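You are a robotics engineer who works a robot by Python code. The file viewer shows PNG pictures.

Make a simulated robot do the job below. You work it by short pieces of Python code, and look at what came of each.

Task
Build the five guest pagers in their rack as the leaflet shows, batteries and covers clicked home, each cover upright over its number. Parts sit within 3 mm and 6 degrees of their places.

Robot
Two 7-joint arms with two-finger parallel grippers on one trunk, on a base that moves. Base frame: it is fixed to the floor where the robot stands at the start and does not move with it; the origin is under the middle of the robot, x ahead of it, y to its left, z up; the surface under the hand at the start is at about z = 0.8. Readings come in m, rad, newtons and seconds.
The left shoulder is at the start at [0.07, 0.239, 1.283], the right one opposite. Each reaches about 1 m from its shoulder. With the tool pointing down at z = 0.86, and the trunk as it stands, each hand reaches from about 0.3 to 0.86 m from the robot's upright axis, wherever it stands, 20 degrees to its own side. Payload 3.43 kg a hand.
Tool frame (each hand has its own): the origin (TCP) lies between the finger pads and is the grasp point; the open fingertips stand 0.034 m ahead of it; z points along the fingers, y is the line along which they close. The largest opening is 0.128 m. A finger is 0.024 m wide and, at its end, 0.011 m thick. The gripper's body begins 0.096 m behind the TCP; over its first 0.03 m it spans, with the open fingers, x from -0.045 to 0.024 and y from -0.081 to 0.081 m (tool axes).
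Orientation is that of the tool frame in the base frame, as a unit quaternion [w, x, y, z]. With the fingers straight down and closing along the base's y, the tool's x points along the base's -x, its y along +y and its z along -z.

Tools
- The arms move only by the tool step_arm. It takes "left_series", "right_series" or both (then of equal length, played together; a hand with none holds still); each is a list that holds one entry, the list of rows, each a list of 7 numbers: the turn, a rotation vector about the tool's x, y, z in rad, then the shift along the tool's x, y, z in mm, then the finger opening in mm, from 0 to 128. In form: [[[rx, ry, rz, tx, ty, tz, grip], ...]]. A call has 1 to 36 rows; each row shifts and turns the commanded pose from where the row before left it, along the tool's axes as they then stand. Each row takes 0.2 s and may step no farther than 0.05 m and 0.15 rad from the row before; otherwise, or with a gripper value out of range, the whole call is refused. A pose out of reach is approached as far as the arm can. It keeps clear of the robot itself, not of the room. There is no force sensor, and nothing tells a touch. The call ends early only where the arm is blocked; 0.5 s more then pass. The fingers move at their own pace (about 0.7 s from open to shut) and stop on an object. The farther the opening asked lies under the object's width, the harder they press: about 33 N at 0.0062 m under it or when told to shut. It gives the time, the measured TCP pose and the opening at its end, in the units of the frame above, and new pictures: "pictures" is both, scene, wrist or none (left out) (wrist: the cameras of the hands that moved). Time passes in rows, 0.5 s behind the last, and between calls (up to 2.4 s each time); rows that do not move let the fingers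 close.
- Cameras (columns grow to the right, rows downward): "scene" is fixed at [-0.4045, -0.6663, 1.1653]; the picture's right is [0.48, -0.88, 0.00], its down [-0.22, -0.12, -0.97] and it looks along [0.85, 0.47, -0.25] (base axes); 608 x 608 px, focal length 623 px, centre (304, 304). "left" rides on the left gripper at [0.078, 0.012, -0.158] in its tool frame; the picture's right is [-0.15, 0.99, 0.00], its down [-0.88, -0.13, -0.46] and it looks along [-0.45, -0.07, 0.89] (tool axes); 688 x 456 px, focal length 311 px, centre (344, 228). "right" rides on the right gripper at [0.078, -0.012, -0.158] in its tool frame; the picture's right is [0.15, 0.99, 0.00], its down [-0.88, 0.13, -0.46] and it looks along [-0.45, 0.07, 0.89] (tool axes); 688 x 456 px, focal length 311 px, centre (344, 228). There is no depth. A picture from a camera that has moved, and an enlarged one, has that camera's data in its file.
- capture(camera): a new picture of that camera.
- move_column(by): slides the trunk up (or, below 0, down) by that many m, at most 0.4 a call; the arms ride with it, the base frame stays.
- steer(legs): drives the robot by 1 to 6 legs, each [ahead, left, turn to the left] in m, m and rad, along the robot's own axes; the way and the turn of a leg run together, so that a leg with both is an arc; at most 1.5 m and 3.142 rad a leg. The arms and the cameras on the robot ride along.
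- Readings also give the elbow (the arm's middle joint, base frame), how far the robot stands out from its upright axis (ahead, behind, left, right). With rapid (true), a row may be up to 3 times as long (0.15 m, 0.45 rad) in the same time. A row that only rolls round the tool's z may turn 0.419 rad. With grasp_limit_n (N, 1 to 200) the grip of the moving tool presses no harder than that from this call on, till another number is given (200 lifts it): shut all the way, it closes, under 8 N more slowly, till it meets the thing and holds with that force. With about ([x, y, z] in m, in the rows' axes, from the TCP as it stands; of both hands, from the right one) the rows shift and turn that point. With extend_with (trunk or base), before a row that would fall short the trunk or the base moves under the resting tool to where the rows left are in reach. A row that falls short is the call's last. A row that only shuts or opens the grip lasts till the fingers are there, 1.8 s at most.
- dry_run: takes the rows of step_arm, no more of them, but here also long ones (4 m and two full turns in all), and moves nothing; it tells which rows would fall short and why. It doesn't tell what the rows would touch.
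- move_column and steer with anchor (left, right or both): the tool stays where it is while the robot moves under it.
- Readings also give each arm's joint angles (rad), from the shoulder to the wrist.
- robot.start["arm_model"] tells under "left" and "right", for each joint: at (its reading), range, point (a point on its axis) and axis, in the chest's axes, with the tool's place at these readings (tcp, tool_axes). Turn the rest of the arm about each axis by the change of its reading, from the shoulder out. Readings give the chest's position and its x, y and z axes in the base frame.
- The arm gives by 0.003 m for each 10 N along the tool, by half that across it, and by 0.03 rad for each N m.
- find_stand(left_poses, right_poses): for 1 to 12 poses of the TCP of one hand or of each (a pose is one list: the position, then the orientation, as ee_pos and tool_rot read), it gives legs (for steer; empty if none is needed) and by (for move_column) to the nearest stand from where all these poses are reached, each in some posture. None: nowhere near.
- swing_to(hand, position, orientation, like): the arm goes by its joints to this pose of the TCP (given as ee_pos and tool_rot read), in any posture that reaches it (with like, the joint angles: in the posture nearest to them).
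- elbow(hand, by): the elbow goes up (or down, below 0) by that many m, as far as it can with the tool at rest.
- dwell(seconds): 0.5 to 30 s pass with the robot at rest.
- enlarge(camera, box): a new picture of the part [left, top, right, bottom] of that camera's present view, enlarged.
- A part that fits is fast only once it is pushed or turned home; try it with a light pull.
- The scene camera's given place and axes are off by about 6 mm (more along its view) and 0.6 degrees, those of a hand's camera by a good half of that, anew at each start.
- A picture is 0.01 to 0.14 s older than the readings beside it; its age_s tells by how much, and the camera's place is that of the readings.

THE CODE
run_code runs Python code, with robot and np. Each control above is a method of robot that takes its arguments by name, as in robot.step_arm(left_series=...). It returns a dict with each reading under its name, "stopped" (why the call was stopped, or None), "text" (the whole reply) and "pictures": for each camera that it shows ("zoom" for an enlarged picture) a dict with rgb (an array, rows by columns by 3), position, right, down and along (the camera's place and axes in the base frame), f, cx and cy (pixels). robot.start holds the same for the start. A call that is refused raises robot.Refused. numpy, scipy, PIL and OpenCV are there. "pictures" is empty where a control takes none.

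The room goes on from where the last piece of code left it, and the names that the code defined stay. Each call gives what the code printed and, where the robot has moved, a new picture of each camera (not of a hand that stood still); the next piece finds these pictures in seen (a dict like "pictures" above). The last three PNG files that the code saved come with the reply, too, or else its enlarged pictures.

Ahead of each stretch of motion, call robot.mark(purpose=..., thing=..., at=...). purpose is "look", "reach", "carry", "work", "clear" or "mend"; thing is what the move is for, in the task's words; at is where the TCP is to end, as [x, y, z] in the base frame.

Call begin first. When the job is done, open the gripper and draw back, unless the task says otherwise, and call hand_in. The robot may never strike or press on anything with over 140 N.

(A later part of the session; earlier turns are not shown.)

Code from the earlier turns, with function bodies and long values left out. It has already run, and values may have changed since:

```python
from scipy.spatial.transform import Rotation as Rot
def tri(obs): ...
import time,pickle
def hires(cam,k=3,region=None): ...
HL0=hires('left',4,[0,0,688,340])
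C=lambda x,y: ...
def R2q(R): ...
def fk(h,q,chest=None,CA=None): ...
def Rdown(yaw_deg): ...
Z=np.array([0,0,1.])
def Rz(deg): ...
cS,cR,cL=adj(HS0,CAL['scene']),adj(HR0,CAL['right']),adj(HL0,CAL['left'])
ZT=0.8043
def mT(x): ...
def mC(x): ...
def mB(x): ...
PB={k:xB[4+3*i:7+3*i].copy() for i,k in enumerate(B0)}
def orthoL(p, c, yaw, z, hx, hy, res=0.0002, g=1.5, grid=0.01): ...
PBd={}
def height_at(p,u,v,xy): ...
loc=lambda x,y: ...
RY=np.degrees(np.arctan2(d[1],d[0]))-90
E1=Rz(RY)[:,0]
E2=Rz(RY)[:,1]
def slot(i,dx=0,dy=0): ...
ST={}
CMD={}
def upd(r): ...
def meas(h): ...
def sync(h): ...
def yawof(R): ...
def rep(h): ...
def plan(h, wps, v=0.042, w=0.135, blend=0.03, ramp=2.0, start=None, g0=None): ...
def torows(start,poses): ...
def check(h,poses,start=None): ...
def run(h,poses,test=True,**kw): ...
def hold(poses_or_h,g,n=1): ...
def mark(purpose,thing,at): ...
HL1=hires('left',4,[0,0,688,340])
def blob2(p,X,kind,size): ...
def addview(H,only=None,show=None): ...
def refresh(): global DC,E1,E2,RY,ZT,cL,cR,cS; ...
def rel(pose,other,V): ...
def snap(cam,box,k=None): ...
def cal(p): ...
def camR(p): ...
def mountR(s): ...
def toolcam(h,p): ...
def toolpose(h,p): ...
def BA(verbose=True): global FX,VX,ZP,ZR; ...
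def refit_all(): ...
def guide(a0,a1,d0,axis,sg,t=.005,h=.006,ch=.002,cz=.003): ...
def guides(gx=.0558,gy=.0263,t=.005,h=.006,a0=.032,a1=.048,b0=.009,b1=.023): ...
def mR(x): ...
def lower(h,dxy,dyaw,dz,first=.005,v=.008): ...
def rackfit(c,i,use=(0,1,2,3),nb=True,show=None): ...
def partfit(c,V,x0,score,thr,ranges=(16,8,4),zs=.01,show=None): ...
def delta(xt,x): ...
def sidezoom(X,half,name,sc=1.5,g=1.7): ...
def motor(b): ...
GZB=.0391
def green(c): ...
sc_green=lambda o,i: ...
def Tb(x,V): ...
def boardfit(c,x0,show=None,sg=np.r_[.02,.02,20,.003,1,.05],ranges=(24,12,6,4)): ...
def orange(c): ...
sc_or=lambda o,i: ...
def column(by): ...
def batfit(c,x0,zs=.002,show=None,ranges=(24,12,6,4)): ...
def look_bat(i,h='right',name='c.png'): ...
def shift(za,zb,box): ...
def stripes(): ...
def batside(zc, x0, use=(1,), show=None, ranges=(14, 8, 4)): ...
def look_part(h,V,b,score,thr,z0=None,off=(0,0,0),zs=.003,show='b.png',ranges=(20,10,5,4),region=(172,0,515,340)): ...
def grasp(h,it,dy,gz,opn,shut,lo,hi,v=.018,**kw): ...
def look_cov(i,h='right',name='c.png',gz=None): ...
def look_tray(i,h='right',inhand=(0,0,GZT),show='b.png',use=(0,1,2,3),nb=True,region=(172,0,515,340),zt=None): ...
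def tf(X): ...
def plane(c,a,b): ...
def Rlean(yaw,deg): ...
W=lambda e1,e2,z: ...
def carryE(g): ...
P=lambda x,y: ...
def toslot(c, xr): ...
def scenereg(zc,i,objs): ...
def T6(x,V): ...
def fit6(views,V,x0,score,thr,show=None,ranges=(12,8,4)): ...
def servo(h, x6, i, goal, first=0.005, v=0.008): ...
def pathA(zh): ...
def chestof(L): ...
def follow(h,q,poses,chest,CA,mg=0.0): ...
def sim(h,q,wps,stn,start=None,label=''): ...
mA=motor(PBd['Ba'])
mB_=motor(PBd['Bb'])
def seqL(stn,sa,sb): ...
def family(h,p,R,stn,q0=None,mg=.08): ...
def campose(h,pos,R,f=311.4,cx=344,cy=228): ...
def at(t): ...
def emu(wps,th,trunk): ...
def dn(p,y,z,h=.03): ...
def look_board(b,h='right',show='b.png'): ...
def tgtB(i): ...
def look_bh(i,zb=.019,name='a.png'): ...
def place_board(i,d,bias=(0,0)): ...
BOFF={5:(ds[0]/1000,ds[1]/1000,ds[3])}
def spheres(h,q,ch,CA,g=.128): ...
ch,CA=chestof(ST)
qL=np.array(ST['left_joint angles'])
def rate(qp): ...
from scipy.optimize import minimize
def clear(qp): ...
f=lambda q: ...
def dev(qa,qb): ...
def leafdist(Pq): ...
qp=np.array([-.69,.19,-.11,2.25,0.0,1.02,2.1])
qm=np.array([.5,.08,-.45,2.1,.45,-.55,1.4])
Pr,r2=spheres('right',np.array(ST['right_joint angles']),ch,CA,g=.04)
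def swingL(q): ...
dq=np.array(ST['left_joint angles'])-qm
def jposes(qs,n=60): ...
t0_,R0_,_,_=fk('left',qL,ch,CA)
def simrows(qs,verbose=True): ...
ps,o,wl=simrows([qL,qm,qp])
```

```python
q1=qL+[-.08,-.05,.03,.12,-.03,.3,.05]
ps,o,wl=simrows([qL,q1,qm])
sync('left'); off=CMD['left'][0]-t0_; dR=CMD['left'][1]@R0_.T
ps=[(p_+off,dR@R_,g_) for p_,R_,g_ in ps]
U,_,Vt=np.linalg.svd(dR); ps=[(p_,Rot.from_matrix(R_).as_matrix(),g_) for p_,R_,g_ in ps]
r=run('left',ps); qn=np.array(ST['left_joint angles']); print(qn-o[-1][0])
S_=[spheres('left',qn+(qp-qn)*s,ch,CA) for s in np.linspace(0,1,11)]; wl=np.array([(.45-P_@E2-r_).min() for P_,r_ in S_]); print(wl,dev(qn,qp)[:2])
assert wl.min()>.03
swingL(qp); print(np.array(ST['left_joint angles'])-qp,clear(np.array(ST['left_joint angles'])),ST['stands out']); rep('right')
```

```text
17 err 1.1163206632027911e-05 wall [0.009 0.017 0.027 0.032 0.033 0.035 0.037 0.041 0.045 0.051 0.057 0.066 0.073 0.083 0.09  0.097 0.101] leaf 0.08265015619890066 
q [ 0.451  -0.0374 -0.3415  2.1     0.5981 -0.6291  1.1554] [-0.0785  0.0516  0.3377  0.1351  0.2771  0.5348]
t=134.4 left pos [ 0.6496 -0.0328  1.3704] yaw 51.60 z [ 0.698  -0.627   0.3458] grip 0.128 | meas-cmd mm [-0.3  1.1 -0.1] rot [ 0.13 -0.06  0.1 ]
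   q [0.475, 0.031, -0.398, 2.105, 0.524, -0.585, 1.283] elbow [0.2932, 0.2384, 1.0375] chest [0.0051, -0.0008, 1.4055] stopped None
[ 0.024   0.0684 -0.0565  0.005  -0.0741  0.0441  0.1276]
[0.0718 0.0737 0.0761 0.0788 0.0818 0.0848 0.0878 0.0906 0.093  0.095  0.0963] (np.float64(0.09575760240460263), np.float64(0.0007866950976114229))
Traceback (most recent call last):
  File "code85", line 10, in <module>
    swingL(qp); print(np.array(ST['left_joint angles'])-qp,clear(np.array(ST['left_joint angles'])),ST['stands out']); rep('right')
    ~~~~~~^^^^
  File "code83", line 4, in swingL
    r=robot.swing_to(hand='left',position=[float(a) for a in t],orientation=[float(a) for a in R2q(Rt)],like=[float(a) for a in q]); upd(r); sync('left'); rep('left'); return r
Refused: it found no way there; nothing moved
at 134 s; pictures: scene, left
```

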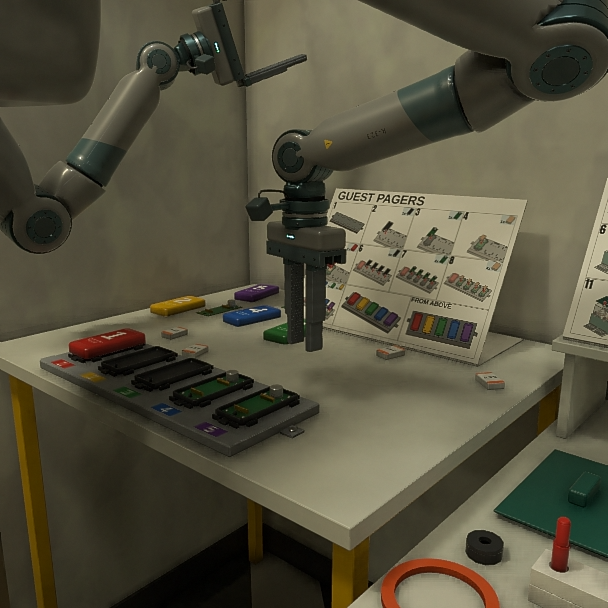

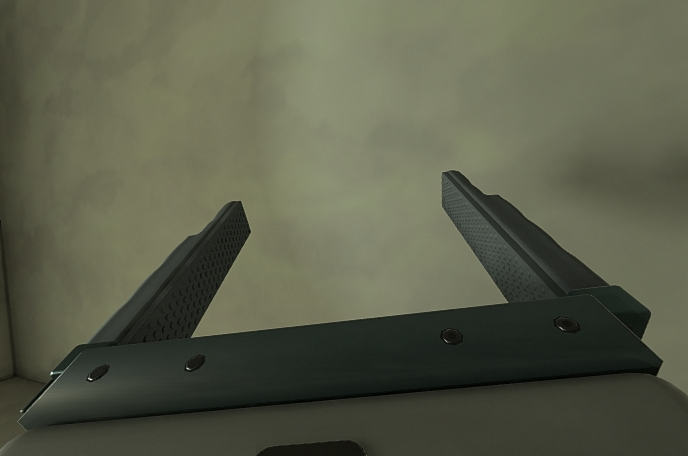

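```python
ch,CA=chestof(ST); qn=np.array(ST['left_joint angles'])
def simq(qs,n=8):
    ps=[]
    for qa,qb in zip(qs[:-1],qs[1:]):
        for s in np.linspace(0,1,n+1)[1:]: ps.append(fk('left',qa+(qb-qa)*s,ch,CA)[:2])
    o,err=follow('left',qs[0],ps,ch,CA); return o,err
def cost(x):
    qa,qb=x[:7],x[7:]; o,err=simq([qn,qa,qb],6); S_=[spheres('left',a[0],ch,CA) for a in o]
    wl=min((.45-P_@E2-r_).min() for P_,r_ in S_); j2=min(a[0][1] for a in o); cl=clear(o[-1][0])
    Q=np.array([qn]+[a[0] for a in o])
    return -min(wl-.01,cl[0]-.01,cl[1:].min()+.01,.06)+err.max()*5+.3*max(0,.05-j2)+.002*np.linalg.norm(np.diff(Q,axis=0),axis=1).sum()+max(0,Q[:,3].max()-2.42)
t0=time.time(); best=None
for j7,j5,j6 in [(1.3,.5,1.0),(.5,.5,1.0),(2.1,.5,1.),(1.3,1.2,1.),(1.3,-.3,1.),(.6,1.2,.9),(.6,0,1.),(0,.5,1.),(2.1,1.2,1.),(0,1.2,1.)]:
    qb=np.array([-.69,.15,-.15,2.25,j5,j6,j7]); x=np.r_[(qn+qb)/2,qb]; c_=cost(x); o,_=simq([qn,x[:7],qb],6); print(j7,j5,round(c_,3),o[-1][0].round(2),clear(o[-1][0]).round(3))
    if best is None or c_<best[0]: best=(c_,x)
s=minimize(cost,best[1],method='Powell',options=dict(maxfev=500,xtol=.02,ftol=.01)); print(time.time()-t0,s.fun,s.x)
o,err=simq([qn,s.x[:7],s.x[7:]]); print(np.array([a[0] for a in o]).round(2),clear(o[-1][0])); XP=s.x
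```

```text
1.3 0.5 0.048 [-0.69  0.14 -0.14  2.25  0.49  0.99  1.32] [-0.03   0.08   0.126  0.086  0.079  0.073]
0.5 0.5 0.105 [-0.7  -0.1   0.04  2.25  0.22  0.89  0.85] [-0.047  0.087  0.13   0.043 -0.014  0.069]
2.1 0.5 0.032 [-0.64  0.36 -0.33  2.25  0.68  1.15  1.85] [-0.01   0.117  0.157  0.038  0.129  0.104]
1.3 1.2 0.158 [-0.7  -0.15  0.08  2.25  0.95  0.68  1.53] [-0.085  0.121  0.192  0.037 -0.034  0.071]
1.3 -0.3 0.009 [-0.62  0.4  -0.37  2.25 -0.    0.95  0.91] [0.011 0.042 0.119 0.021 0.138 0.113]
0.6 1.2 0.209 [-0.68 -0.3   0.2   2.25  0.62  0.45  1.14] [-0.09   0.1    0.209  0.03  -0.08   0.087]
0.6 0 -0.002 [-0.7   0.11 -0.12  2.25 -0.05  1.    0.66] [0.019 0.073 0.125 0.045 0.067 0.071]
0 0.5 0.149 [-0.69 -0.23  0.15  2.25  0.04  0.87  0.57] [-0.042  0.109  0.156  0.033 -0.069  0.079]
2.1 1.2 0.12 [-0.7   0.1  -0.11  2.25  1.17  0.95  2.13] [-0.099  0.121  0.159  0.089  0.066  0.071]
0 1.2 0.251 [-0.65 -0.4   0.29  2.25  0.5   0.46  0.68] [-0.101  0.107  0.206  0.026 -0.08   0.104]
26.080356121063232 -0.049670591025236806 [-0.3436  0.1757 -0.2331  1.588   0.0808  0.5924  0.8054 -0.8136  0.2476 -0.1813  0.6322 -0.2207  0.9494  0.982 ]
[[ 0.37  0.05 -0.38  2.04  0.47 -0.44  1.22]
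 [ 0.27  0.07 -0.36  1.98  0.41 -0.29  1.17]
 [ 0.17  0.09 -0.34  1.91  0.35 -0.14  1.11]
 [ 0.07  0.1  -0.32  1.85  0.29  0.    1.05]
 [-0.04  0.12 -0.29  1.78  0.24  0.15  0.99]
 [-0.14  0.14 -0.27  1.72  0.18  0.3   0.93]
 [-0.24  0.16 -0.25  1.65  0.13  0.44  0.87]
 [-0.34  0.18 -0.23  1.59  0.08  0.59  0.81]
 [-0.4   0.19 -0.24  1.47  0.07  0.64  0.81]
 [-0.46  0.21 -0.25  1.35  0.06  0.68  0.81]
 [-0.51  0.23 -0.27  1.23  0.06  0.73  0.81]
 [-0.57  0.25 -0.28  1.11  0.05  0.77  0.82]
 [-0.63  0.27 -0.31  0.99  0.04  0.81  0.83]
 [-0.68  0.28 -0.33  0.87  0.04  0.86  0.85]
 [-0.74  0.29 -0.35  0.75  0.03  0.9   0.87]
 [-0.8   0.3  -0.38  0.63  0.02  0.94  0.9 ]] [0.0666 0.3364 0.603  0.1317 0.089  0.0453]
at 134 s; pictures: none, as the robot has not moved
```

```python
res_=[]
for j1 in(-.7,-.82):
  for j5 in(-.45,-.2,0):
    for j7 in(.2,.5,.8):
      for j6 in(1.0,1.25):
        qb=np.array([j1,.15,-.12,2.27,j5,j6,j7]); o,err=simq([qn,qb],12); S_=[spheres('left',a[0],ch,CA) for a in o]
        wl=min((.45-P_@E2-r_).min() for P_,r_ in S_); cl=clear(o[-1][0]); j2=min(a[0][1] for a in o)
        res_.append((min(wl,cl[0],cl[1:].min()+.02)-.3*max(0,.04-j2),qb,o[-1][0],cl,wl,j2))
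res_.sort(key=lambda a:-a[0])
for a in res_[:6]: print(round(a[0],3),a[1],a[2].round(2),a[3].round(3),round(a[4],3),round(a[5],2))
qb=res_[0][1]; t0_,R0_,_,_=fk('left',qn,ch,CA)
ps=plan('left',jposes([qn,qb]),start=(t0_,R0_),blend=.01); o,err=follow('left',qn,ps,ch,CA)
print('zmin',min((P_[:,2]-r_).min() for P_,r_ in [spheres('left',a[0],ch,CA) for a in o]))
off=CMD['left'][0]-t0_; dR=CMD['left'][1]@R0_.T; ps=[(p_+off,Rot.from_matrix(dR@R_).as_matrix(),g_) for p_,R_,g_ in ps]; print(len(ps),check('left',ps))
```

```text
0.064 [-0.7   0.15 -0.12  2.27 -0.45  1.    0.5 ] [-0.69  0.23 -0.19  2.27 -0.36  0.96  0.38] [0.081 0.046 0.17  0.044 0.107 0.079] 0.076 0.04
0.06 [-0.82  0.15 -0.12  2.27 -0.45  1.    0.5 ] [-0.81  0.23 -0.19  2.27 -0.36  0.96  0.38] [0.089 0.05  0.17  0.04  0.097 0.04 ] 0.076 0.04
0.055 [-0.7   0.15 -0.12  2.27 -0.2   1.    0.2 ] [-0.71  0.06 -0.05  2.27 -0.3   1.03  0.33] [0.055 0.062 0.159 0.044 0.048 0.066] 0.072 0.05
0.051 [-0.7   0.15 -0.12  2.27 -0.45  1.25  0.2 ] [-0.7   0.16 -0.13  2.27 -0.44  1.25  0.19] [0.1   0.074 0.1   0.031 0.089 0.072] 0.074 0.04
0.051 [-0.82  0.15 -0.12  2.27 -0.2   1.    0.5 ] [-0.82  0.14 -0.12  2.27 -0.21  1.    0.51] [0.065 0.084 0.147 0.031 0.079 0.031] 0.075 0.04
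0.05 [-0.82  0.15 -0.12  2.27 -0.45  1.    0.2 ] [-0.82  0.15 -0.12  2.27 -0.45  1.    0.21] [0.113 0.03  0.159 0.047 0.079 0.031] 0.074 0.05
zmin 0.8976446065619567
16 every row is in reach
at 134 s; pictures: scene
```

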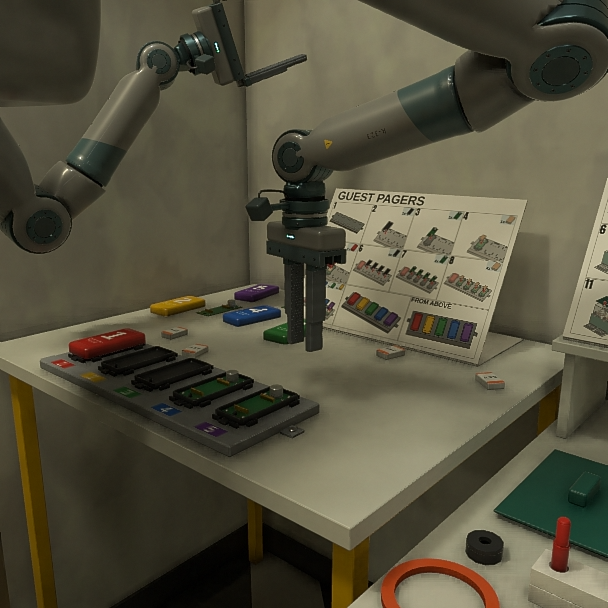

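```python
qb=np.array([-.72,.15,-.12,2.27,-.38,1.12,.3])
ps=plan('left',jposes([qn,qb]),start=(t0_,R0_),blend=.01); o,err=follow('left',qn,ps,ch,CA); print(o[-1][0],clear(o[-1][0]))
ps=[(p_+off,Rot.from_matrix(dR@R_).as_matrix(),g_) for p_,R_,g_ in ps]
mark('clear','left arm, ahead of the turn to the far boards',ps[-1][0])
r=run('left',ps); qn2=np.array(ST['left_joint angles']); print(qn2-o[-1][0],clear(qn2),ST['stands out']); rep('right')
# the right arm's way to the far boards after a turn
def leafsim(th,seq):
    chh=Rz(th)@(ch-[-.002,0,0]); CAA=Rz(th)@CA; q=np.array(ST['right_joint angles']); t,Rt,_,_=fk('right',q,chh,CAA); U,_,Vt=np.linalg.svd(Rt); start=(t,U@Vt)
    for nm,wps in seq:
        ps=plan('right',wps,start=start); o,err=follow('right',q,ps,chh,CAA,mg=.02); q=o[-1][0]; start=ps[-1][:2]; ld=[]
        for a in o:
            P_,r_=spheres('right',a[0],chh,CAA,g=.04); fa=np.array([a[1][3]+(a[1][5]-a[1][3])*s for s in np.linspace(0,1,12)])
            ld.append([(leafdist(fa)-.05).min(),(leafdist(P_[4:])-r_[4:]).min(),(.885-P_@E1-r_).min(),(.45-P_@E2-r_).min()])
        print(f'  {nm} err {err.max()*1000:.0f} forearm-leaf, hand-leaf, back, wall',np.min(ld,0).round(3),'q',q.round(2),'elbow',tf(o[-1][1][3]))
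yA,yB=PBd['Ba'][2],PBd['Bb'][2]
for th in(32,38):
    print(th)
    leafsim(th,[('Bb',[(mB_+Z*.885,Rdown(yB),30),(mB_+Z*.842,Rdown(yB),30)]),('s3',[(mB_+Z*.89,Rdown(yB),30),(slot(3,.036)+Z*.89,Rdown(RY),30),(slot(3,.036)+Z*.862,Rdown(RY),30)]),
      ('Ba',[(slot(3,.036)+Z*.89,Rdown(RY),30),(W(.66,.20,.885),Rdown(yA),30),(mA+Z*.875,Rdown(yA),30),(mA+Z*.842,Rdown(yA),30)]),
      ('s2',[(mA+Z*.88,Rdown(yA),30),(W(.66,.20,.89),Rdown(yA),30),(slot(2,.036)+Z*.89,Rdown(RY),30),(slot(2,.036)+Z*.862,Rdown(RY),30)])])
```

```text
[-0.719   0.1579 -0.1262  2.27   -0.3734  1.1164  0.2899] [0.1044 0.0663 0.1344 0.0362 0.0887 0.0649]
t=138.8 left pos [0.2401 0.1318 1.2091] yaw 161.89 z [ 0.3871 -0.4362  0.8123] grip 0.128 | meas-cmd mm [-1.4  0.8  0.6] rot [-0.39 -0.26 -0.08]
   q [-0.71, 0.147, -0.126, 2.258, -0.377, 1.121, 0.297] elbow [-0.1829, 0.2968, 1.0642] chest [0.0011, -0.0022, 1.4045] stopped None
[ 0.009  -0.0109  0.0002 -0.012  -0.0036  0.0046  0.0071] [0.1029 0.0621 0.139  0.04   0.0844 0.0676] [0.419, 0.299, 0.358, 0.639]
t=138.8 right pos [ 0.3542 -0.2483  0.9053] yaw -25.29 z [-0.0004 -0.002  -1.    ] grip 0.0344 | meas-cmd mm [-0.3  3.1  0.3] rot [-0.11  0.02 -0.29]
   q [1.108, 0.915, -1.932, 2.286, -2.295, 1.258, -1.155] elbow [0.3202, -0.5623, 1.2652] chest [0.0011, -0.0022, 1.4045] stopped None
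32
  Bb err 0 forearm-leaf, hand-leaf, back, wall [0.149 0.114 0.16  0.1  ] q [ 1.16  0.52 -1.76  1.12 -1.75  1.07 -1.68] elbow [ 0.5995 -0.0067  1.245 ]
  s3 err 0 forearm-leaf, hand-leaf, back, wall [0.153 0.117 0.16  0.1  ] q [ 0.83  0.87 -2.03  2.41 -2.68  1.37 -0.58] elbow [ 0.5849 -0.1946  1.1949]
  Ba err 0 forearm-leaf, hand-leaf, back, wall [0.01  0.011 0.003 0.183] q [ 1.15  0.55 -1.75  0.62 -1.46  1.05 -2.36] elbow [ 0.6026 -0.0205  1.2433]
  s2 err 0 forearm-leaf, hand-leaf, back, wall [0.016 0.011 0.003 0.183] q [ 0.98  0.66 -2.03  2.29 -2.48  1.35 -0.52] elbow [ 0.5924 -0.0925  1.1972]
38
  Bb err 0 forearm-leaf, hand-leaf, back, wall [0.145 0.119 0.16  0.1  ] q [ 1.15  0.67 -1.78  1.24 -1.76  1.03 -1.61] elbow [ 0.6209 -0.0043  1.2558]
  s3 err 0 forearm-leaf, hand-leaf, back, wall [0.149 0.117 0.16  0.1  ] q [ 0.77  0.95 -2.03  2.44 -2.76  1.36 -0.5 ] elbow [ 0.5991 -0.1705  1.1994]
  Ba err 0 forearm-leaf, hand-leaf, back, wall [0.009 0.011 0.003 0.183] q [ 1.14  0.74 -1.78  0.8  -1.45  0.99 -2.27] elbow [ 0.6279 -0.0328  1.2589]
  s2 err 0 forearm-leaf, hand-leaf, back, wall [0.015 0.011 0.003 0.183] q [ 0.94  0.75 -2.03  2.34 -2.55  1.35 -0.45] elbow [ 0.6047 -0.0715  1.1983]
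at 139 s; pictures: scene, left
```

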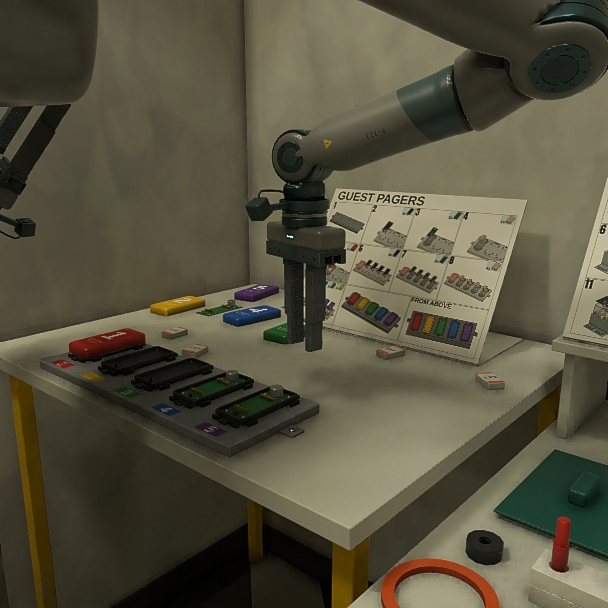

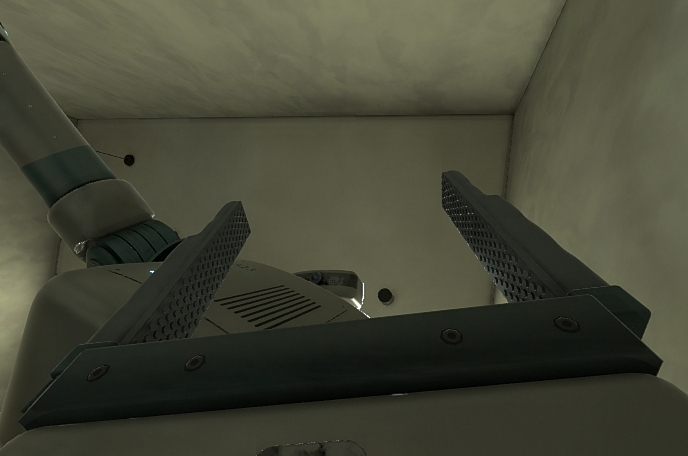

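```python
def turn(deg):
    h0=ST['robot x, y, heading']; r=robot.steer(legs=[[0,0,float(np.radians(deg))]]); upd(r); h1=ST['robot x, y, heading']
    M=Rz(np.degrees(h1[2]-h0[2]))
    for h in CMD: CMD[h]=(M@(CMD[h][0]-[h0[0],h0[1],0])+[h1[0],h1[1],0],M@CMD[h][1])
    print(h1,r['stopped']); rep('right')
    if r['stopped']: print(r['text']); raise RuntimeError('steer stopped')
    return r
mark('reach','board for pager 3',mB_+Z*(ZT+GZB))
r=turn(33)
H=hires('right',4,[172,0,515,340]); c=cal(H)
for k in('bat2','bat3'):
    x,e=batfit(c,np.r_[PB[k],ZT],zs=.0005,ranges=(40,24,12,6,4)); print(k,x[:3]-PB[k],e)
```

```text
[0.0016, -0.0012, 0.576] None
t=140.7 right pos [ 0.4328 -0.0167  0.9067] yaw 7.68 z [ 0.0001 -0.002  -1.    ] grip 0.0344 | meas-cmd mm [-5.   2.3  1.7] rot [-0.11 -0.01 -0.21]
   q [1.11, 0.915, -1.932, 2.286, -2.293, 1.258, -1.157] elbow [0.576, -0.297, 1.2655] chest [0.0016, 0.0013, 1.405] stopped None
bat2 [ 0.0037  0.0028 -0.0321] 0.5091561102080575
bat3 [ 0.0026  0.0013 -0.054 ] 0.4179783816158229
at 141 s; pictures: scene, right, left, 589_zoom.png, 590_zoom.png, 591_zoom.png
```

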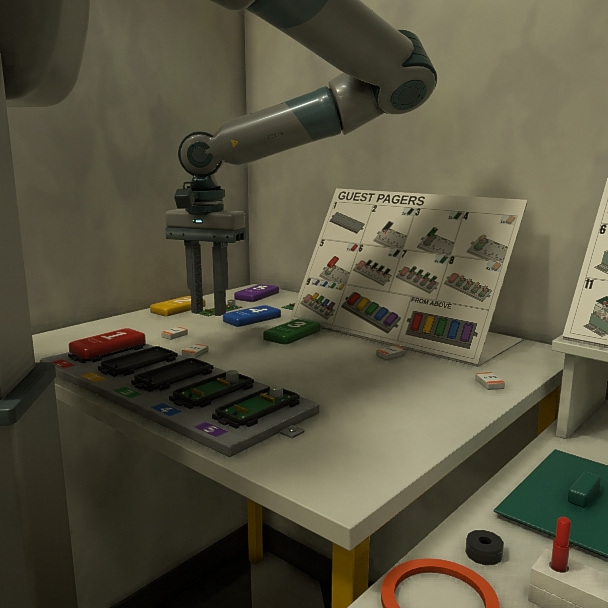

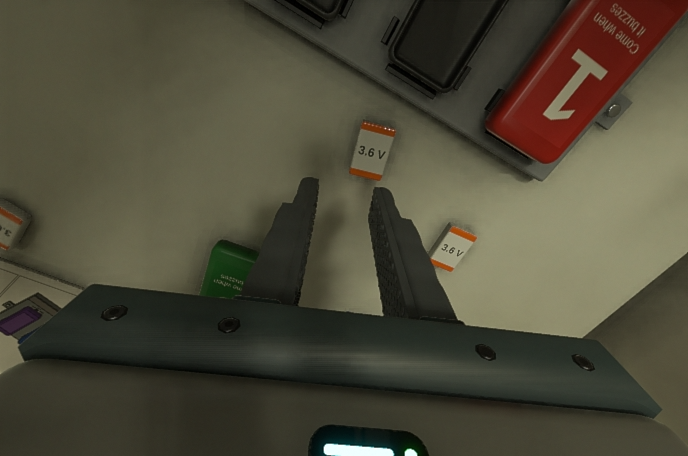

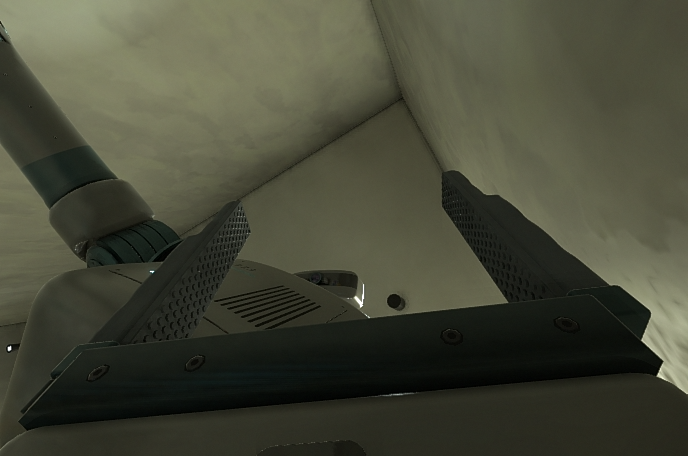

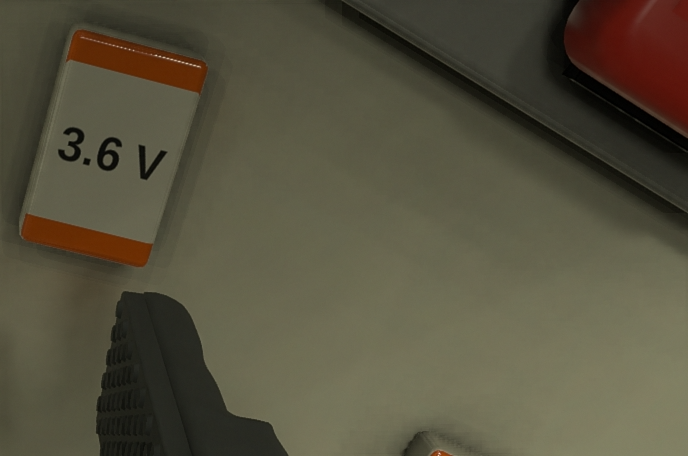

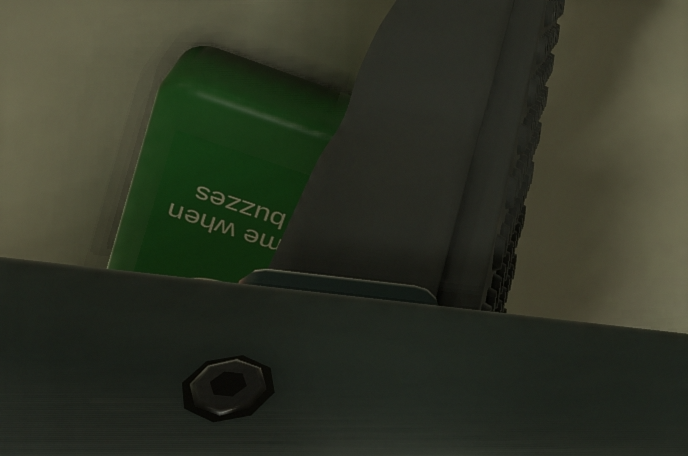

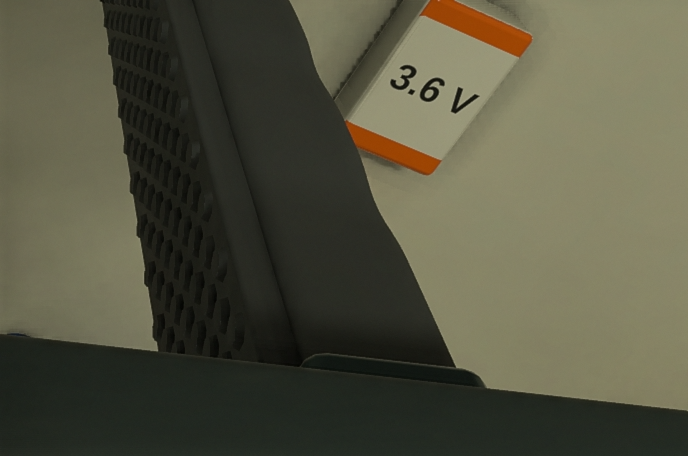

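```python
def resync():
    p,R=meas('right'); pt,Rt=toolpose('right',H); CMD['right']=((p+pt)/2-Z*.0008,Rdown(yawof(R)+.2))
resync(); print(CMD['right'][0])
b=PBd['Bb']; g=motor(b)+Z*(ZT+GZB)
poses=plan('right',[(g+Z*.045,Rdown(b[2]),34),(g+Z*.022,Rdown(b[2]),34,.02)],blend=.015)
r=run('right',poses)
H,x,it,dy=look_board(b)
```

```text
[ 0.4337 -0.0162  0.9065]
t=143.3 right pos [0.7089 0.1302 0.8635] yaw -12.63 z [-0.0024 -0.0038 -1.    ] grip 0.0344 | meas-cmd mm [-0.3 -1.6 -0.8] rot [-0.22  0.14 -0.11]
   q [1.18, 0.574, -1.733, 1.211, -1.768, 1.114, -1.637] elbow [0.5918, -0.1484, 1.2564] chest [0.0033, 0.0006, 1.4042] stopped None
fit [  0.6741   0.1398 -12.5804   0.8038] res 0.19 6 motor in tool [-0.1224  1.833  59.7107] dyaw 0.05
at 143 s; pictures: scene, right, b.png
```

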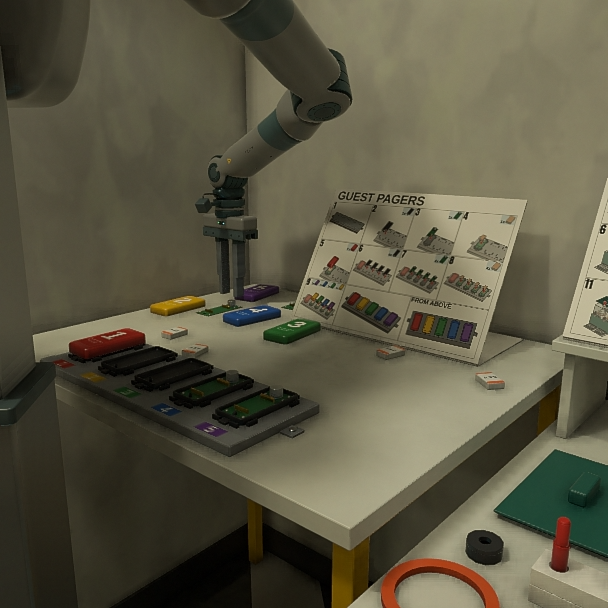

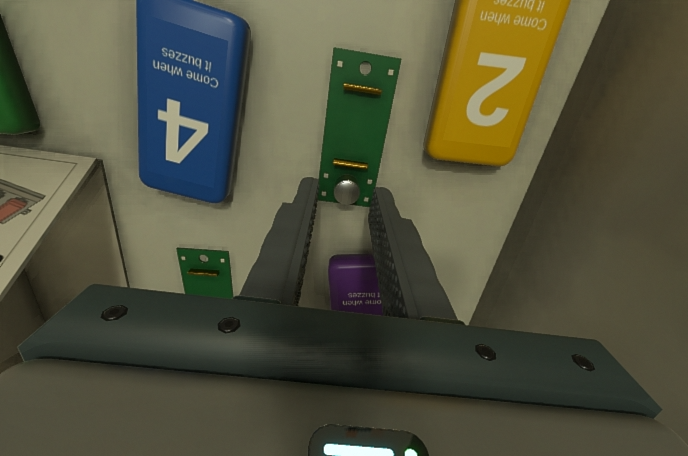

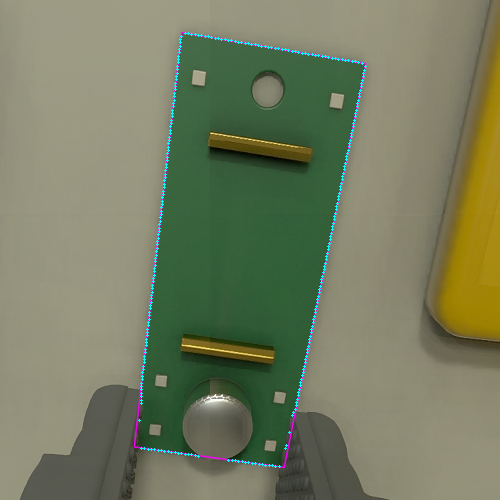

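```python
def pathB(g,R,i,Rp=None,via=[]):
    tgt=tgtB(i); Rp=Rdown(RY) if Rp is None else Rp
    return plan('right',[(g+Z*.048,R,11,.025)]+via+[(tgt+Z*.010,Rp,11),(tgt,Rp,11,.015)],blend=.02,start=(g,R))
p,R=CMD['right']; print(check('right',plan('right',[(p-Z*.02,R,30)])+pathB(p-Z*.02,R,3)))
g,R=grasp('right',it,dy,GZB,30,11,.014,.02,v=.015)
mark('carry','board for pager 3',tgtB(3)-Z*.015)
r=run('right',pathB(g,R,3))
H,d,ds=look_bh(3)
```

```text
every row is in reach
t=145.1 right pos [0.7096 0.1328 0.8431] yaw -12.63 z [ 0.  0. -1.] grip 0.0164 | meas-cmd mm [-0.1 -0.8 -0.6] rot [ 0.    0.   -0.16]
   q [1.15, 0.55, -1.733, 1.159, -1.772, 1.082, -1.658] elbow [0.5871, -0.1384, 1.2449] chest [0.0033, 0.0006, 1.4042] stopped None
t=148.5 right pos [ 0.3123 -0.0718  0.8775] yaw -12.63 z [-0.0002 -0.002  -1.    ] grip 0.0164 | meas-cmd mm [-1.3  1.2  0.3] rot [-0.11  0.01 -0.31]
   q [0.829, 0.888, -1.997, 2.461, -2.662, 1.412, -0.562] elbow [0.5333, -0.313, 1.1961] chest [0.0026, 0.0005, 1.4046] stopped None
res 0.56 0.15 0.20 2 pitch -0.40 board-slot [-0.2616  0.4174 18.0859  0.0691] tray-slot [-0.2701  0.9235 -1.0389 -0.0961] board-tray [ 0.0085 -0.5061 19.1248  0.1652]
at 148 s; pictures: scene, right, b.png, a.png
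```

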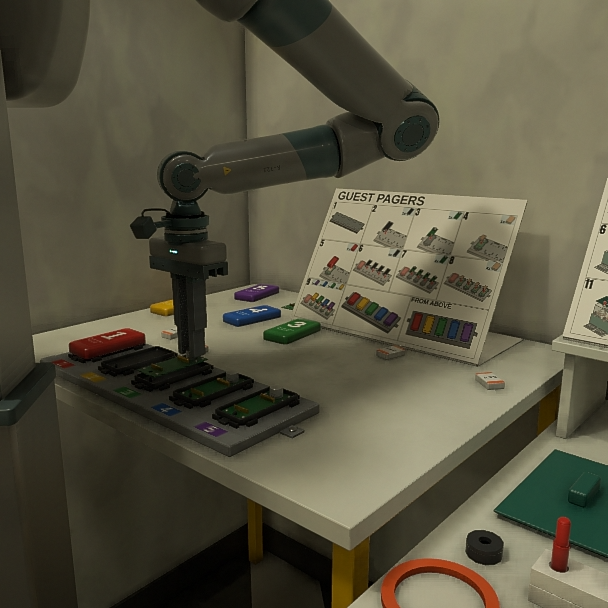

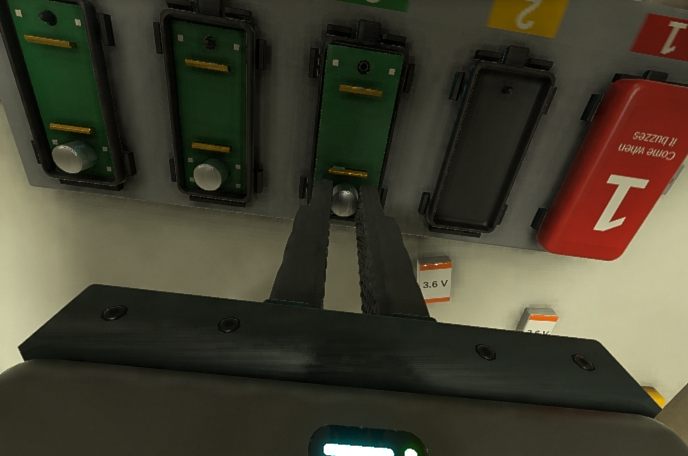

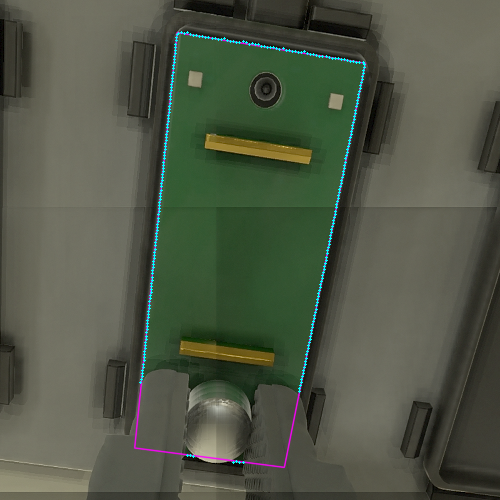

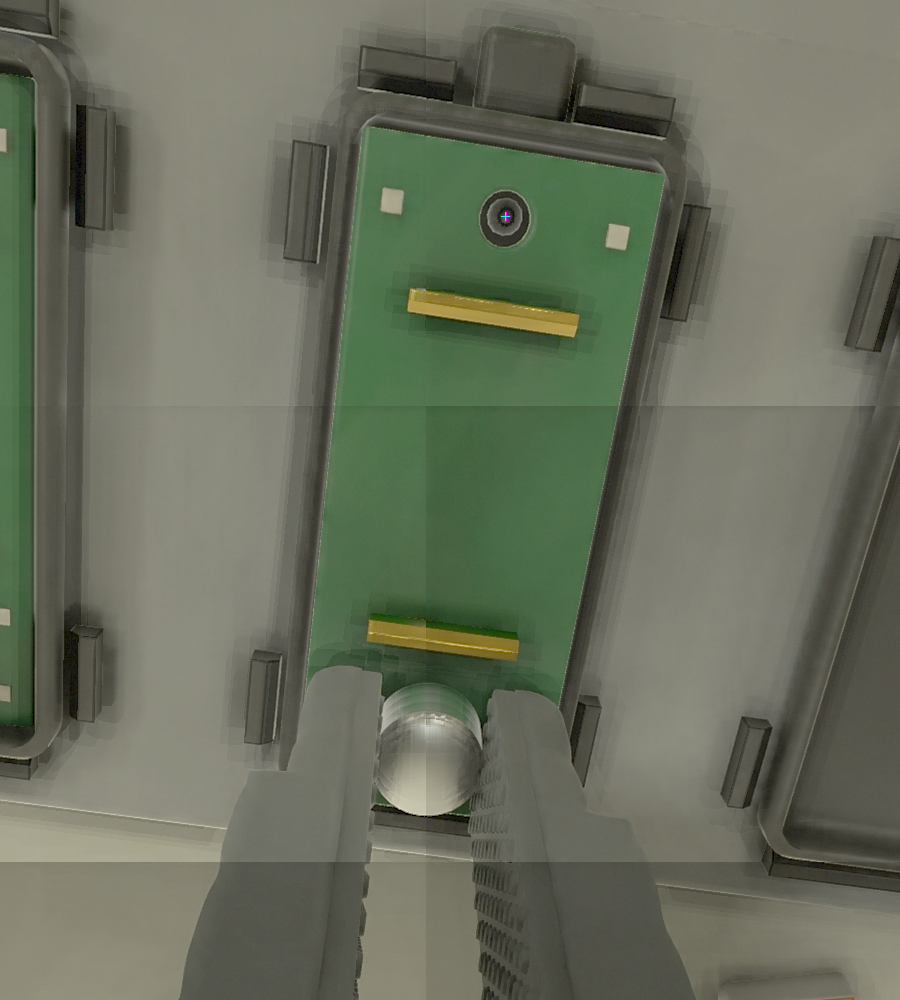

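```python
d[2]=18.5
d2,ds=place_board(3,d,(-.0001,-.0001))
```

```text
t=149.5 right pos [ 0.3131 -0.0733  0.8621] yaw -12.63 z [-0.0002 -0.002  -1.    ] grip 0.0164 | meas-cmd mm [-0.4 -0.6 -0.3] rot [-0.11  0.01 -0.14]
   q [0.81, 0.881, -1.998, 2.424, -2.677, 1.388, -0.571] elbow [0.5311, -0.3144, 1.1899] chest [0.0024, 0.0003, 1.4047] stopped None
res 0.53 0.14 0.24 1 pitch -0.57 board-slot [-0.687   0.1604  3.9304  0.0466] tray-slot [-0.1986  0.903  -0.7631 -0.1386] board-tray [-0.4884 -0.7426  4.6935  0.1851]
at 149 s; pictures: scene, right, b.png, a.png, c.png
```

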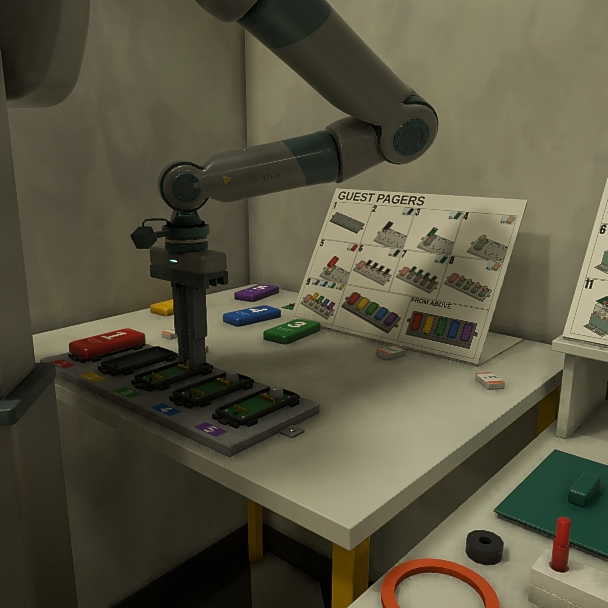

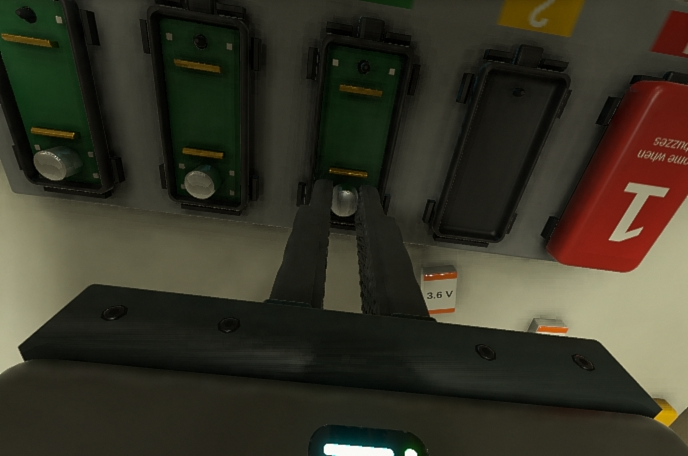

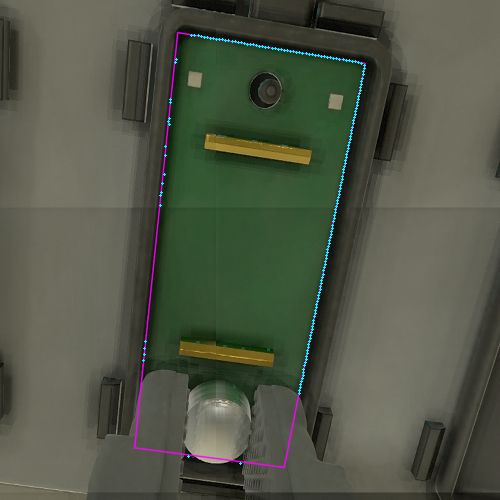

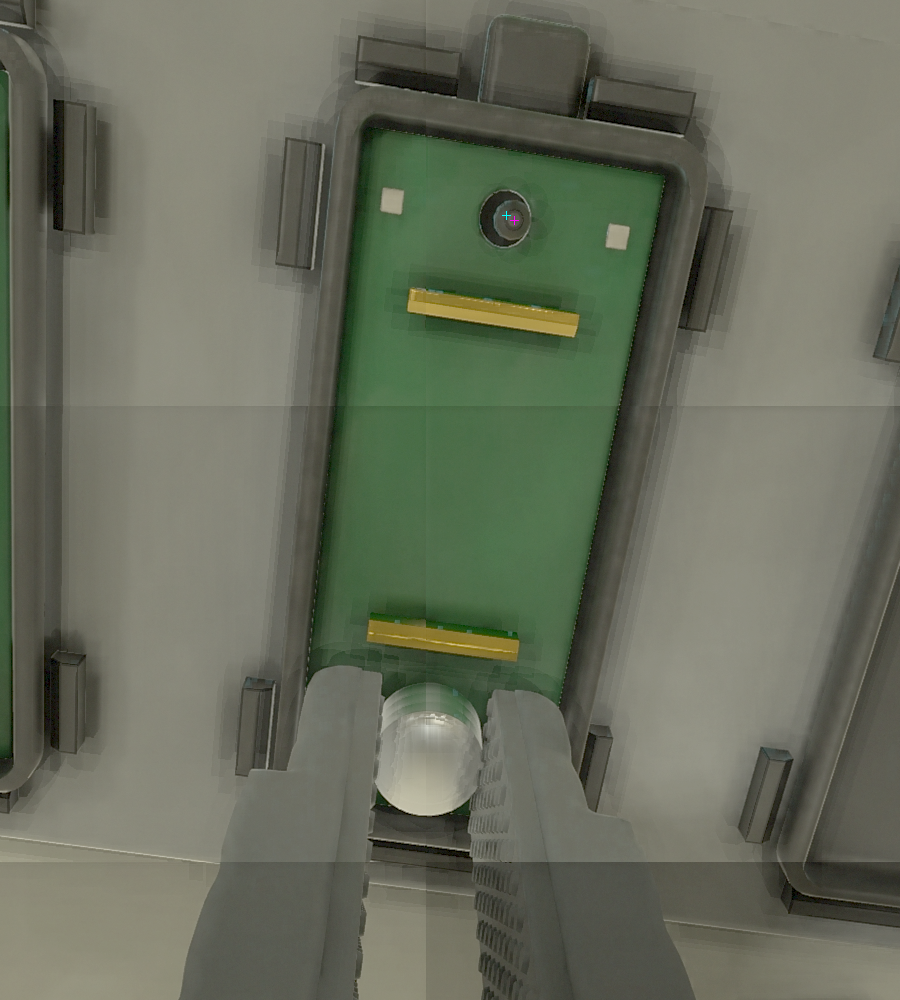

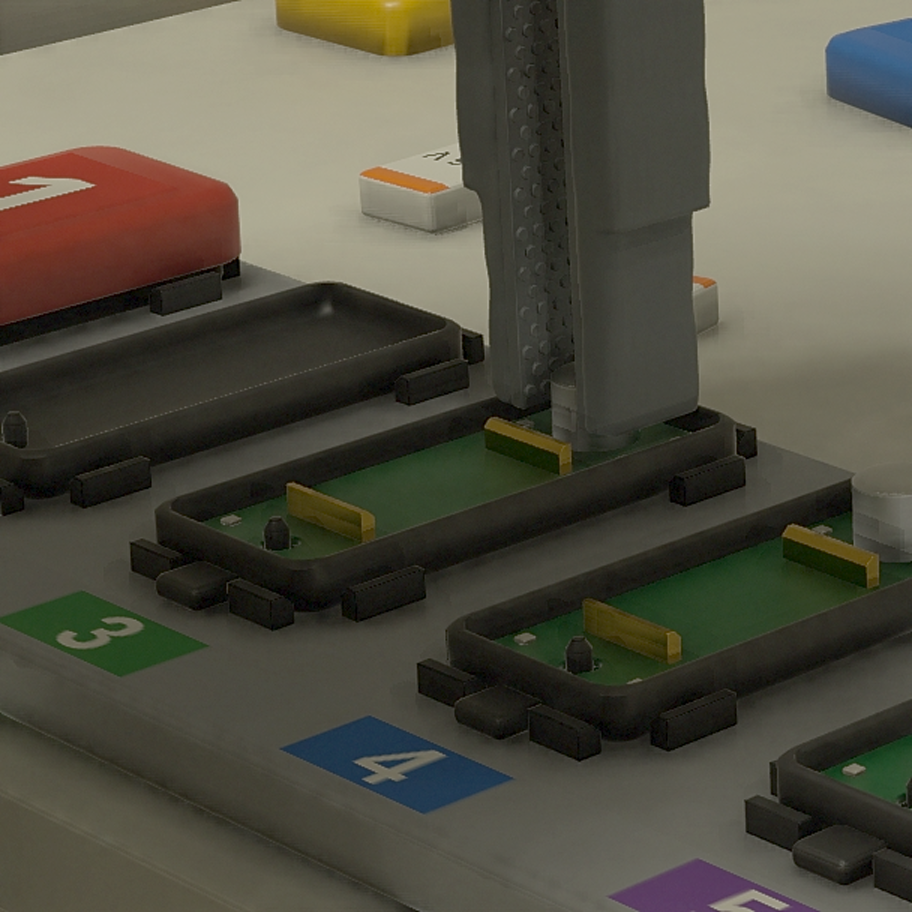

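```python
BOFF[3]=(ds[0]/1000,ds[1]/1000,ds[3])
cL1=cal(HL1); cL0=cal(HL0)
print('leaflet BL',tf(tri([(cS,*C(1126,298)),(cL0,994,420),(cL1,268*4,98*4)])[0]))
gx,gy,gz=np.meshgrid(np.linspace(-.045,.024,8),np.linspace(-.066,.066,7),np.linspace(-.146,-.096,4)); BODY=np.c_[gx.ravel(),gy.ravel(),gz.ravel()]
def armsim(seq,q=None,start=None):
    chh,CAA=chestof(ST); q=np.array(ST['right_joint angles']) if q is None else q; start=start or CMD['right']
    for nm,ps in seq:
        o,err=follow('right',q,ps,chh,CAA,mg=.02); q=o[-1][0]; ld=[]
        for a,pz in zip(o,ps):
            fa=np.array([a[1][3]+(a[1][5]-a[1][3])*s for s in np.linspace(0,1,20)]); Bd=pz[0]+BODY@pz[1].T; nk=np.array([pz[0]-pz[1][:,2]*s for s in np.linspace(.15,.236,6)]); cm=pz[0]+pz[1]@[.085,-.012,-.17]
            ld.append([(leafdist(fa)-.05).min(),leafdist(Bd).min(),(leafdist(nk)-.05).min(),leafdist(cm[None])[0]-.032,min((.88-Bd@E1).min(),(.88-nk@E1-.05).min()),(.445-Bd@E2).min()])
        print(f'  {nm} err {err.max()*1000:.0f} forearm, body, wrist, camera to leaflet; back; wall',np.min(ld,0).round(3),'q',q.round(2))
mA=motor(PBd['Ba']); p,R=CMD['right']
for lean in(0,4,7,10):
    RA=Rlean(RY,lean); gA=mA+Z*(ZT+.0081)-RA[:,2]*.031
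    p1=plan('right',[(p+Z*.024+E1*.001,R,22,.02),(W(.66,.205,.888),RA,34),(gA+Z*.032+E2*.006,RA,34,.035),(gA+Z*.022,RA,34,.015)],blend=.012)
    p2=plan('right',[(gA,RA,30,.015)],start=p1[-1][:2]); print(lean); armsim([('in',p1),('down',p2)])
```

```text
leaflet BL [0.6697 0.1051 0.8072]
0
  in err 0 forearm, body, wrist, camera to leaflet; back; wall [0.019 0.014 0.022 0.046 0.008 0.176] q [ 1.17  0.61 -1.72  0.71 -1.5   1.08 -2.25]
  down err 0 forearm, body, wrist, camera to leaflet; back; wall [0.009 0.017 0.022 0.04  0.008 0.202] q [ 1.13  0.56 -1.71  0.61 -1.48  1.06 -2.3 ]
4
  in err 0 forearm, body, wrist, camera to leaflet; back; wall [0.024 0.007 0.022 0.053 0.02  0.175] q [ 1.18  0.65 -1.75  0.84 -1.6   1.02 -2.11]
  down err 0 forearm, body, wrist, camera to leaflet; back; wall [0.014 0.009 0.022 0.045 0.02  0.202] q [ 1.14  0.62 -1.74  0.76 -1.58  0.99 -2.16]
7
  in err 0 forearm, body, wrist, camera to leaflet; back; wall [0.028 0.006 0.022 0.057 0.029 0.175] q [ 1.18  0.68 -1.77  0.92 -1.68  0.99 -2.01]
  down err 0 forearm, body, wrist, camera to leaflet; back; wall [0.02  0.006 0.022 0.049 0.029 0.202] q [ 1.15  0.64 -1.76  0.85 -1.67  0.96 -2.05]
10
  in err 0 forearm, body, wrist, camera to leaflet; back; wall [0.033 0.006 0.022 0.061 0.036 0.175] q [ 1.19  0.7  -1.79  0.99 -1.76  0.96 -1.92]
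  down err 0 forearm, body, wrist, camera to leaflet; back; wall [0.027 0.006 0.022 0.053 0.036 0.202] q [ 1.15  0.66 -1.78  0.93 -1.75  0.93 -1.95]
at 149 s; pictures: none, as the robot has not moved
```

```python
p,R=CMD['right']; mA=motor(PBd['Ba']); RA=Rlean(RY,2.5); gA=mA+Z*(ZT+.0081)-RA[:,2]*.031
print(tf(p),tf(gA))
go=plan('right',[(p+Z*.032,R,22,.025),(W(.66,.205,.895),RA,30),(gA+Z*.034+E2*.006,RA,30,.03),(gA+Z*.022+E2*.002,RA,30,.015)],blend=.025)
dn=plan('right',[(gA,RA,30,.015)],start=go[-1][:2])
print(len(go)); armsim([('go',go),('down',dn)]); print(check('right',go))
for a in go: print(np.round(tf(a[0]),3))
```

```text
[ 0.3218 -0.0041  0.8624] [0.8209 0.1767 0.8423]
19
  go err 0 forearm, body, wrist, camera to leaflet; back; wall [0.023 0.011 0.024 0.052 0.016 0.177] q [ 1.17  0.64 -1.73  0.79 -1.56  1.04 -2.16]
  down err 0 forearm, body, wrist, camera to leaflet; back; wall [0.012 0.013 0.022 0.043 0.016 0.201] q [ 1.14  0.6  -1.72  0.71 -1.55  1.02 -2.21]
every row is in reach
[ 0.322 -0.004  0.871]
[ 0.325 -0.002  0.891]
[0.359 0.019 0.894]
[0.393 0.04  0.895]
[0.427 0.061 0.895]
[0.461 0.082 0.895]
[0.496 0.103 0.895]
[0.53  0.124 0.895]
[0.564 0.146 0.895]
[0.598 0.167 0.895]
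[0.632 0.188 0.895]
[0.667 0.202 0.894]
[0.695 0.2   0.891]
[0.723 0.196 0.888]
[0.752 0.192 0.884]
[0.78  0.188 0.881]
[0.808 0.184 0.878]
[0.821 0.18  0.869]
[0.821 0.179 0.864]
at 149 s; pictures: scene
```

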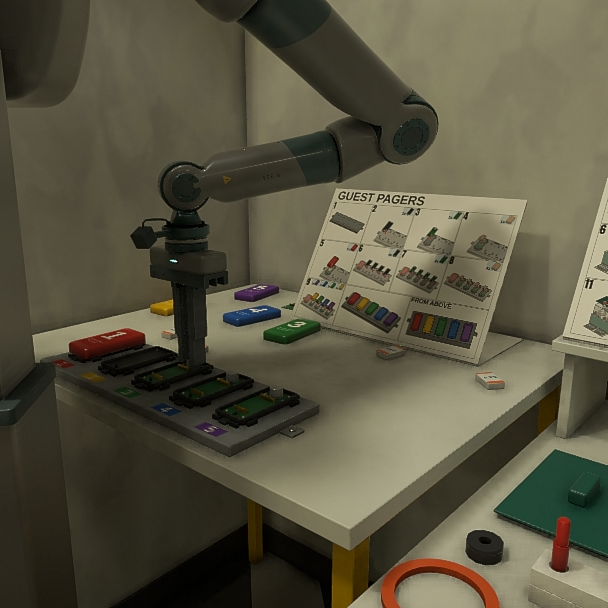

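```python
mark('clear','board of pager 3',p+Z*.032); run('right',hold('right',22,1),test=False)
mark('reach','board for pager 2',gA); run('right',go)
H,x,it,dy=look_board(PBd['Ba']); pt,Rt=toolpose('right',H); dw=motor(x)+Z*x[3]-pt; print('motor-TCP',dw@E1,dw@E2,dw[2],tf(motor(x)))
```

```text
t=150.1 right pos [ 0.3137 -0.0728  0.861 ] yaw -12.52 z [-0.0022 -0.0018 -1.    ] grip 0.0226 | meas-cmd mm [ 0.2 -0.1 -1.4] rot [-0.1   0.13 -0.03]
   q [0.81, 0.883, -1.998, 2.421, -2.677, 1.382, -0.574] elbow [0.5302, -0.3147, 1.1902] chest [0.0024, 0.0003, 1.4046] stopped None
t=154.5 right pos [ 0.8403 -0.0022  0.8629] yaw -12.40 z [ 0.0411 -0.0105 -0.9991] grip 0.0295 | meas-cmd mm [ 0.2 -1.6 -1.4] rot [-0.06  0.09 -0.08]
   q [1.169, 0.663, -1.698, 0.846, -1.609, 1.059, -2.128] elbow [0.5928, -0.1824, 1.2598] chest [0.0034, -0.0001, 1.4031] stopped None
fit [ 0.8064  0.0025 -8.813   0.8034] res 0.19 5 motor in tool [ 1.9     0.1106 59.7382] dyaw 3.60
motor-TCP 0.0007241201855701354 -0.00011968272117110655 -0.059764002258844706 [0.8233 0.1768 0.    ]
at 154 s; pictures: scene, right, b.png
```

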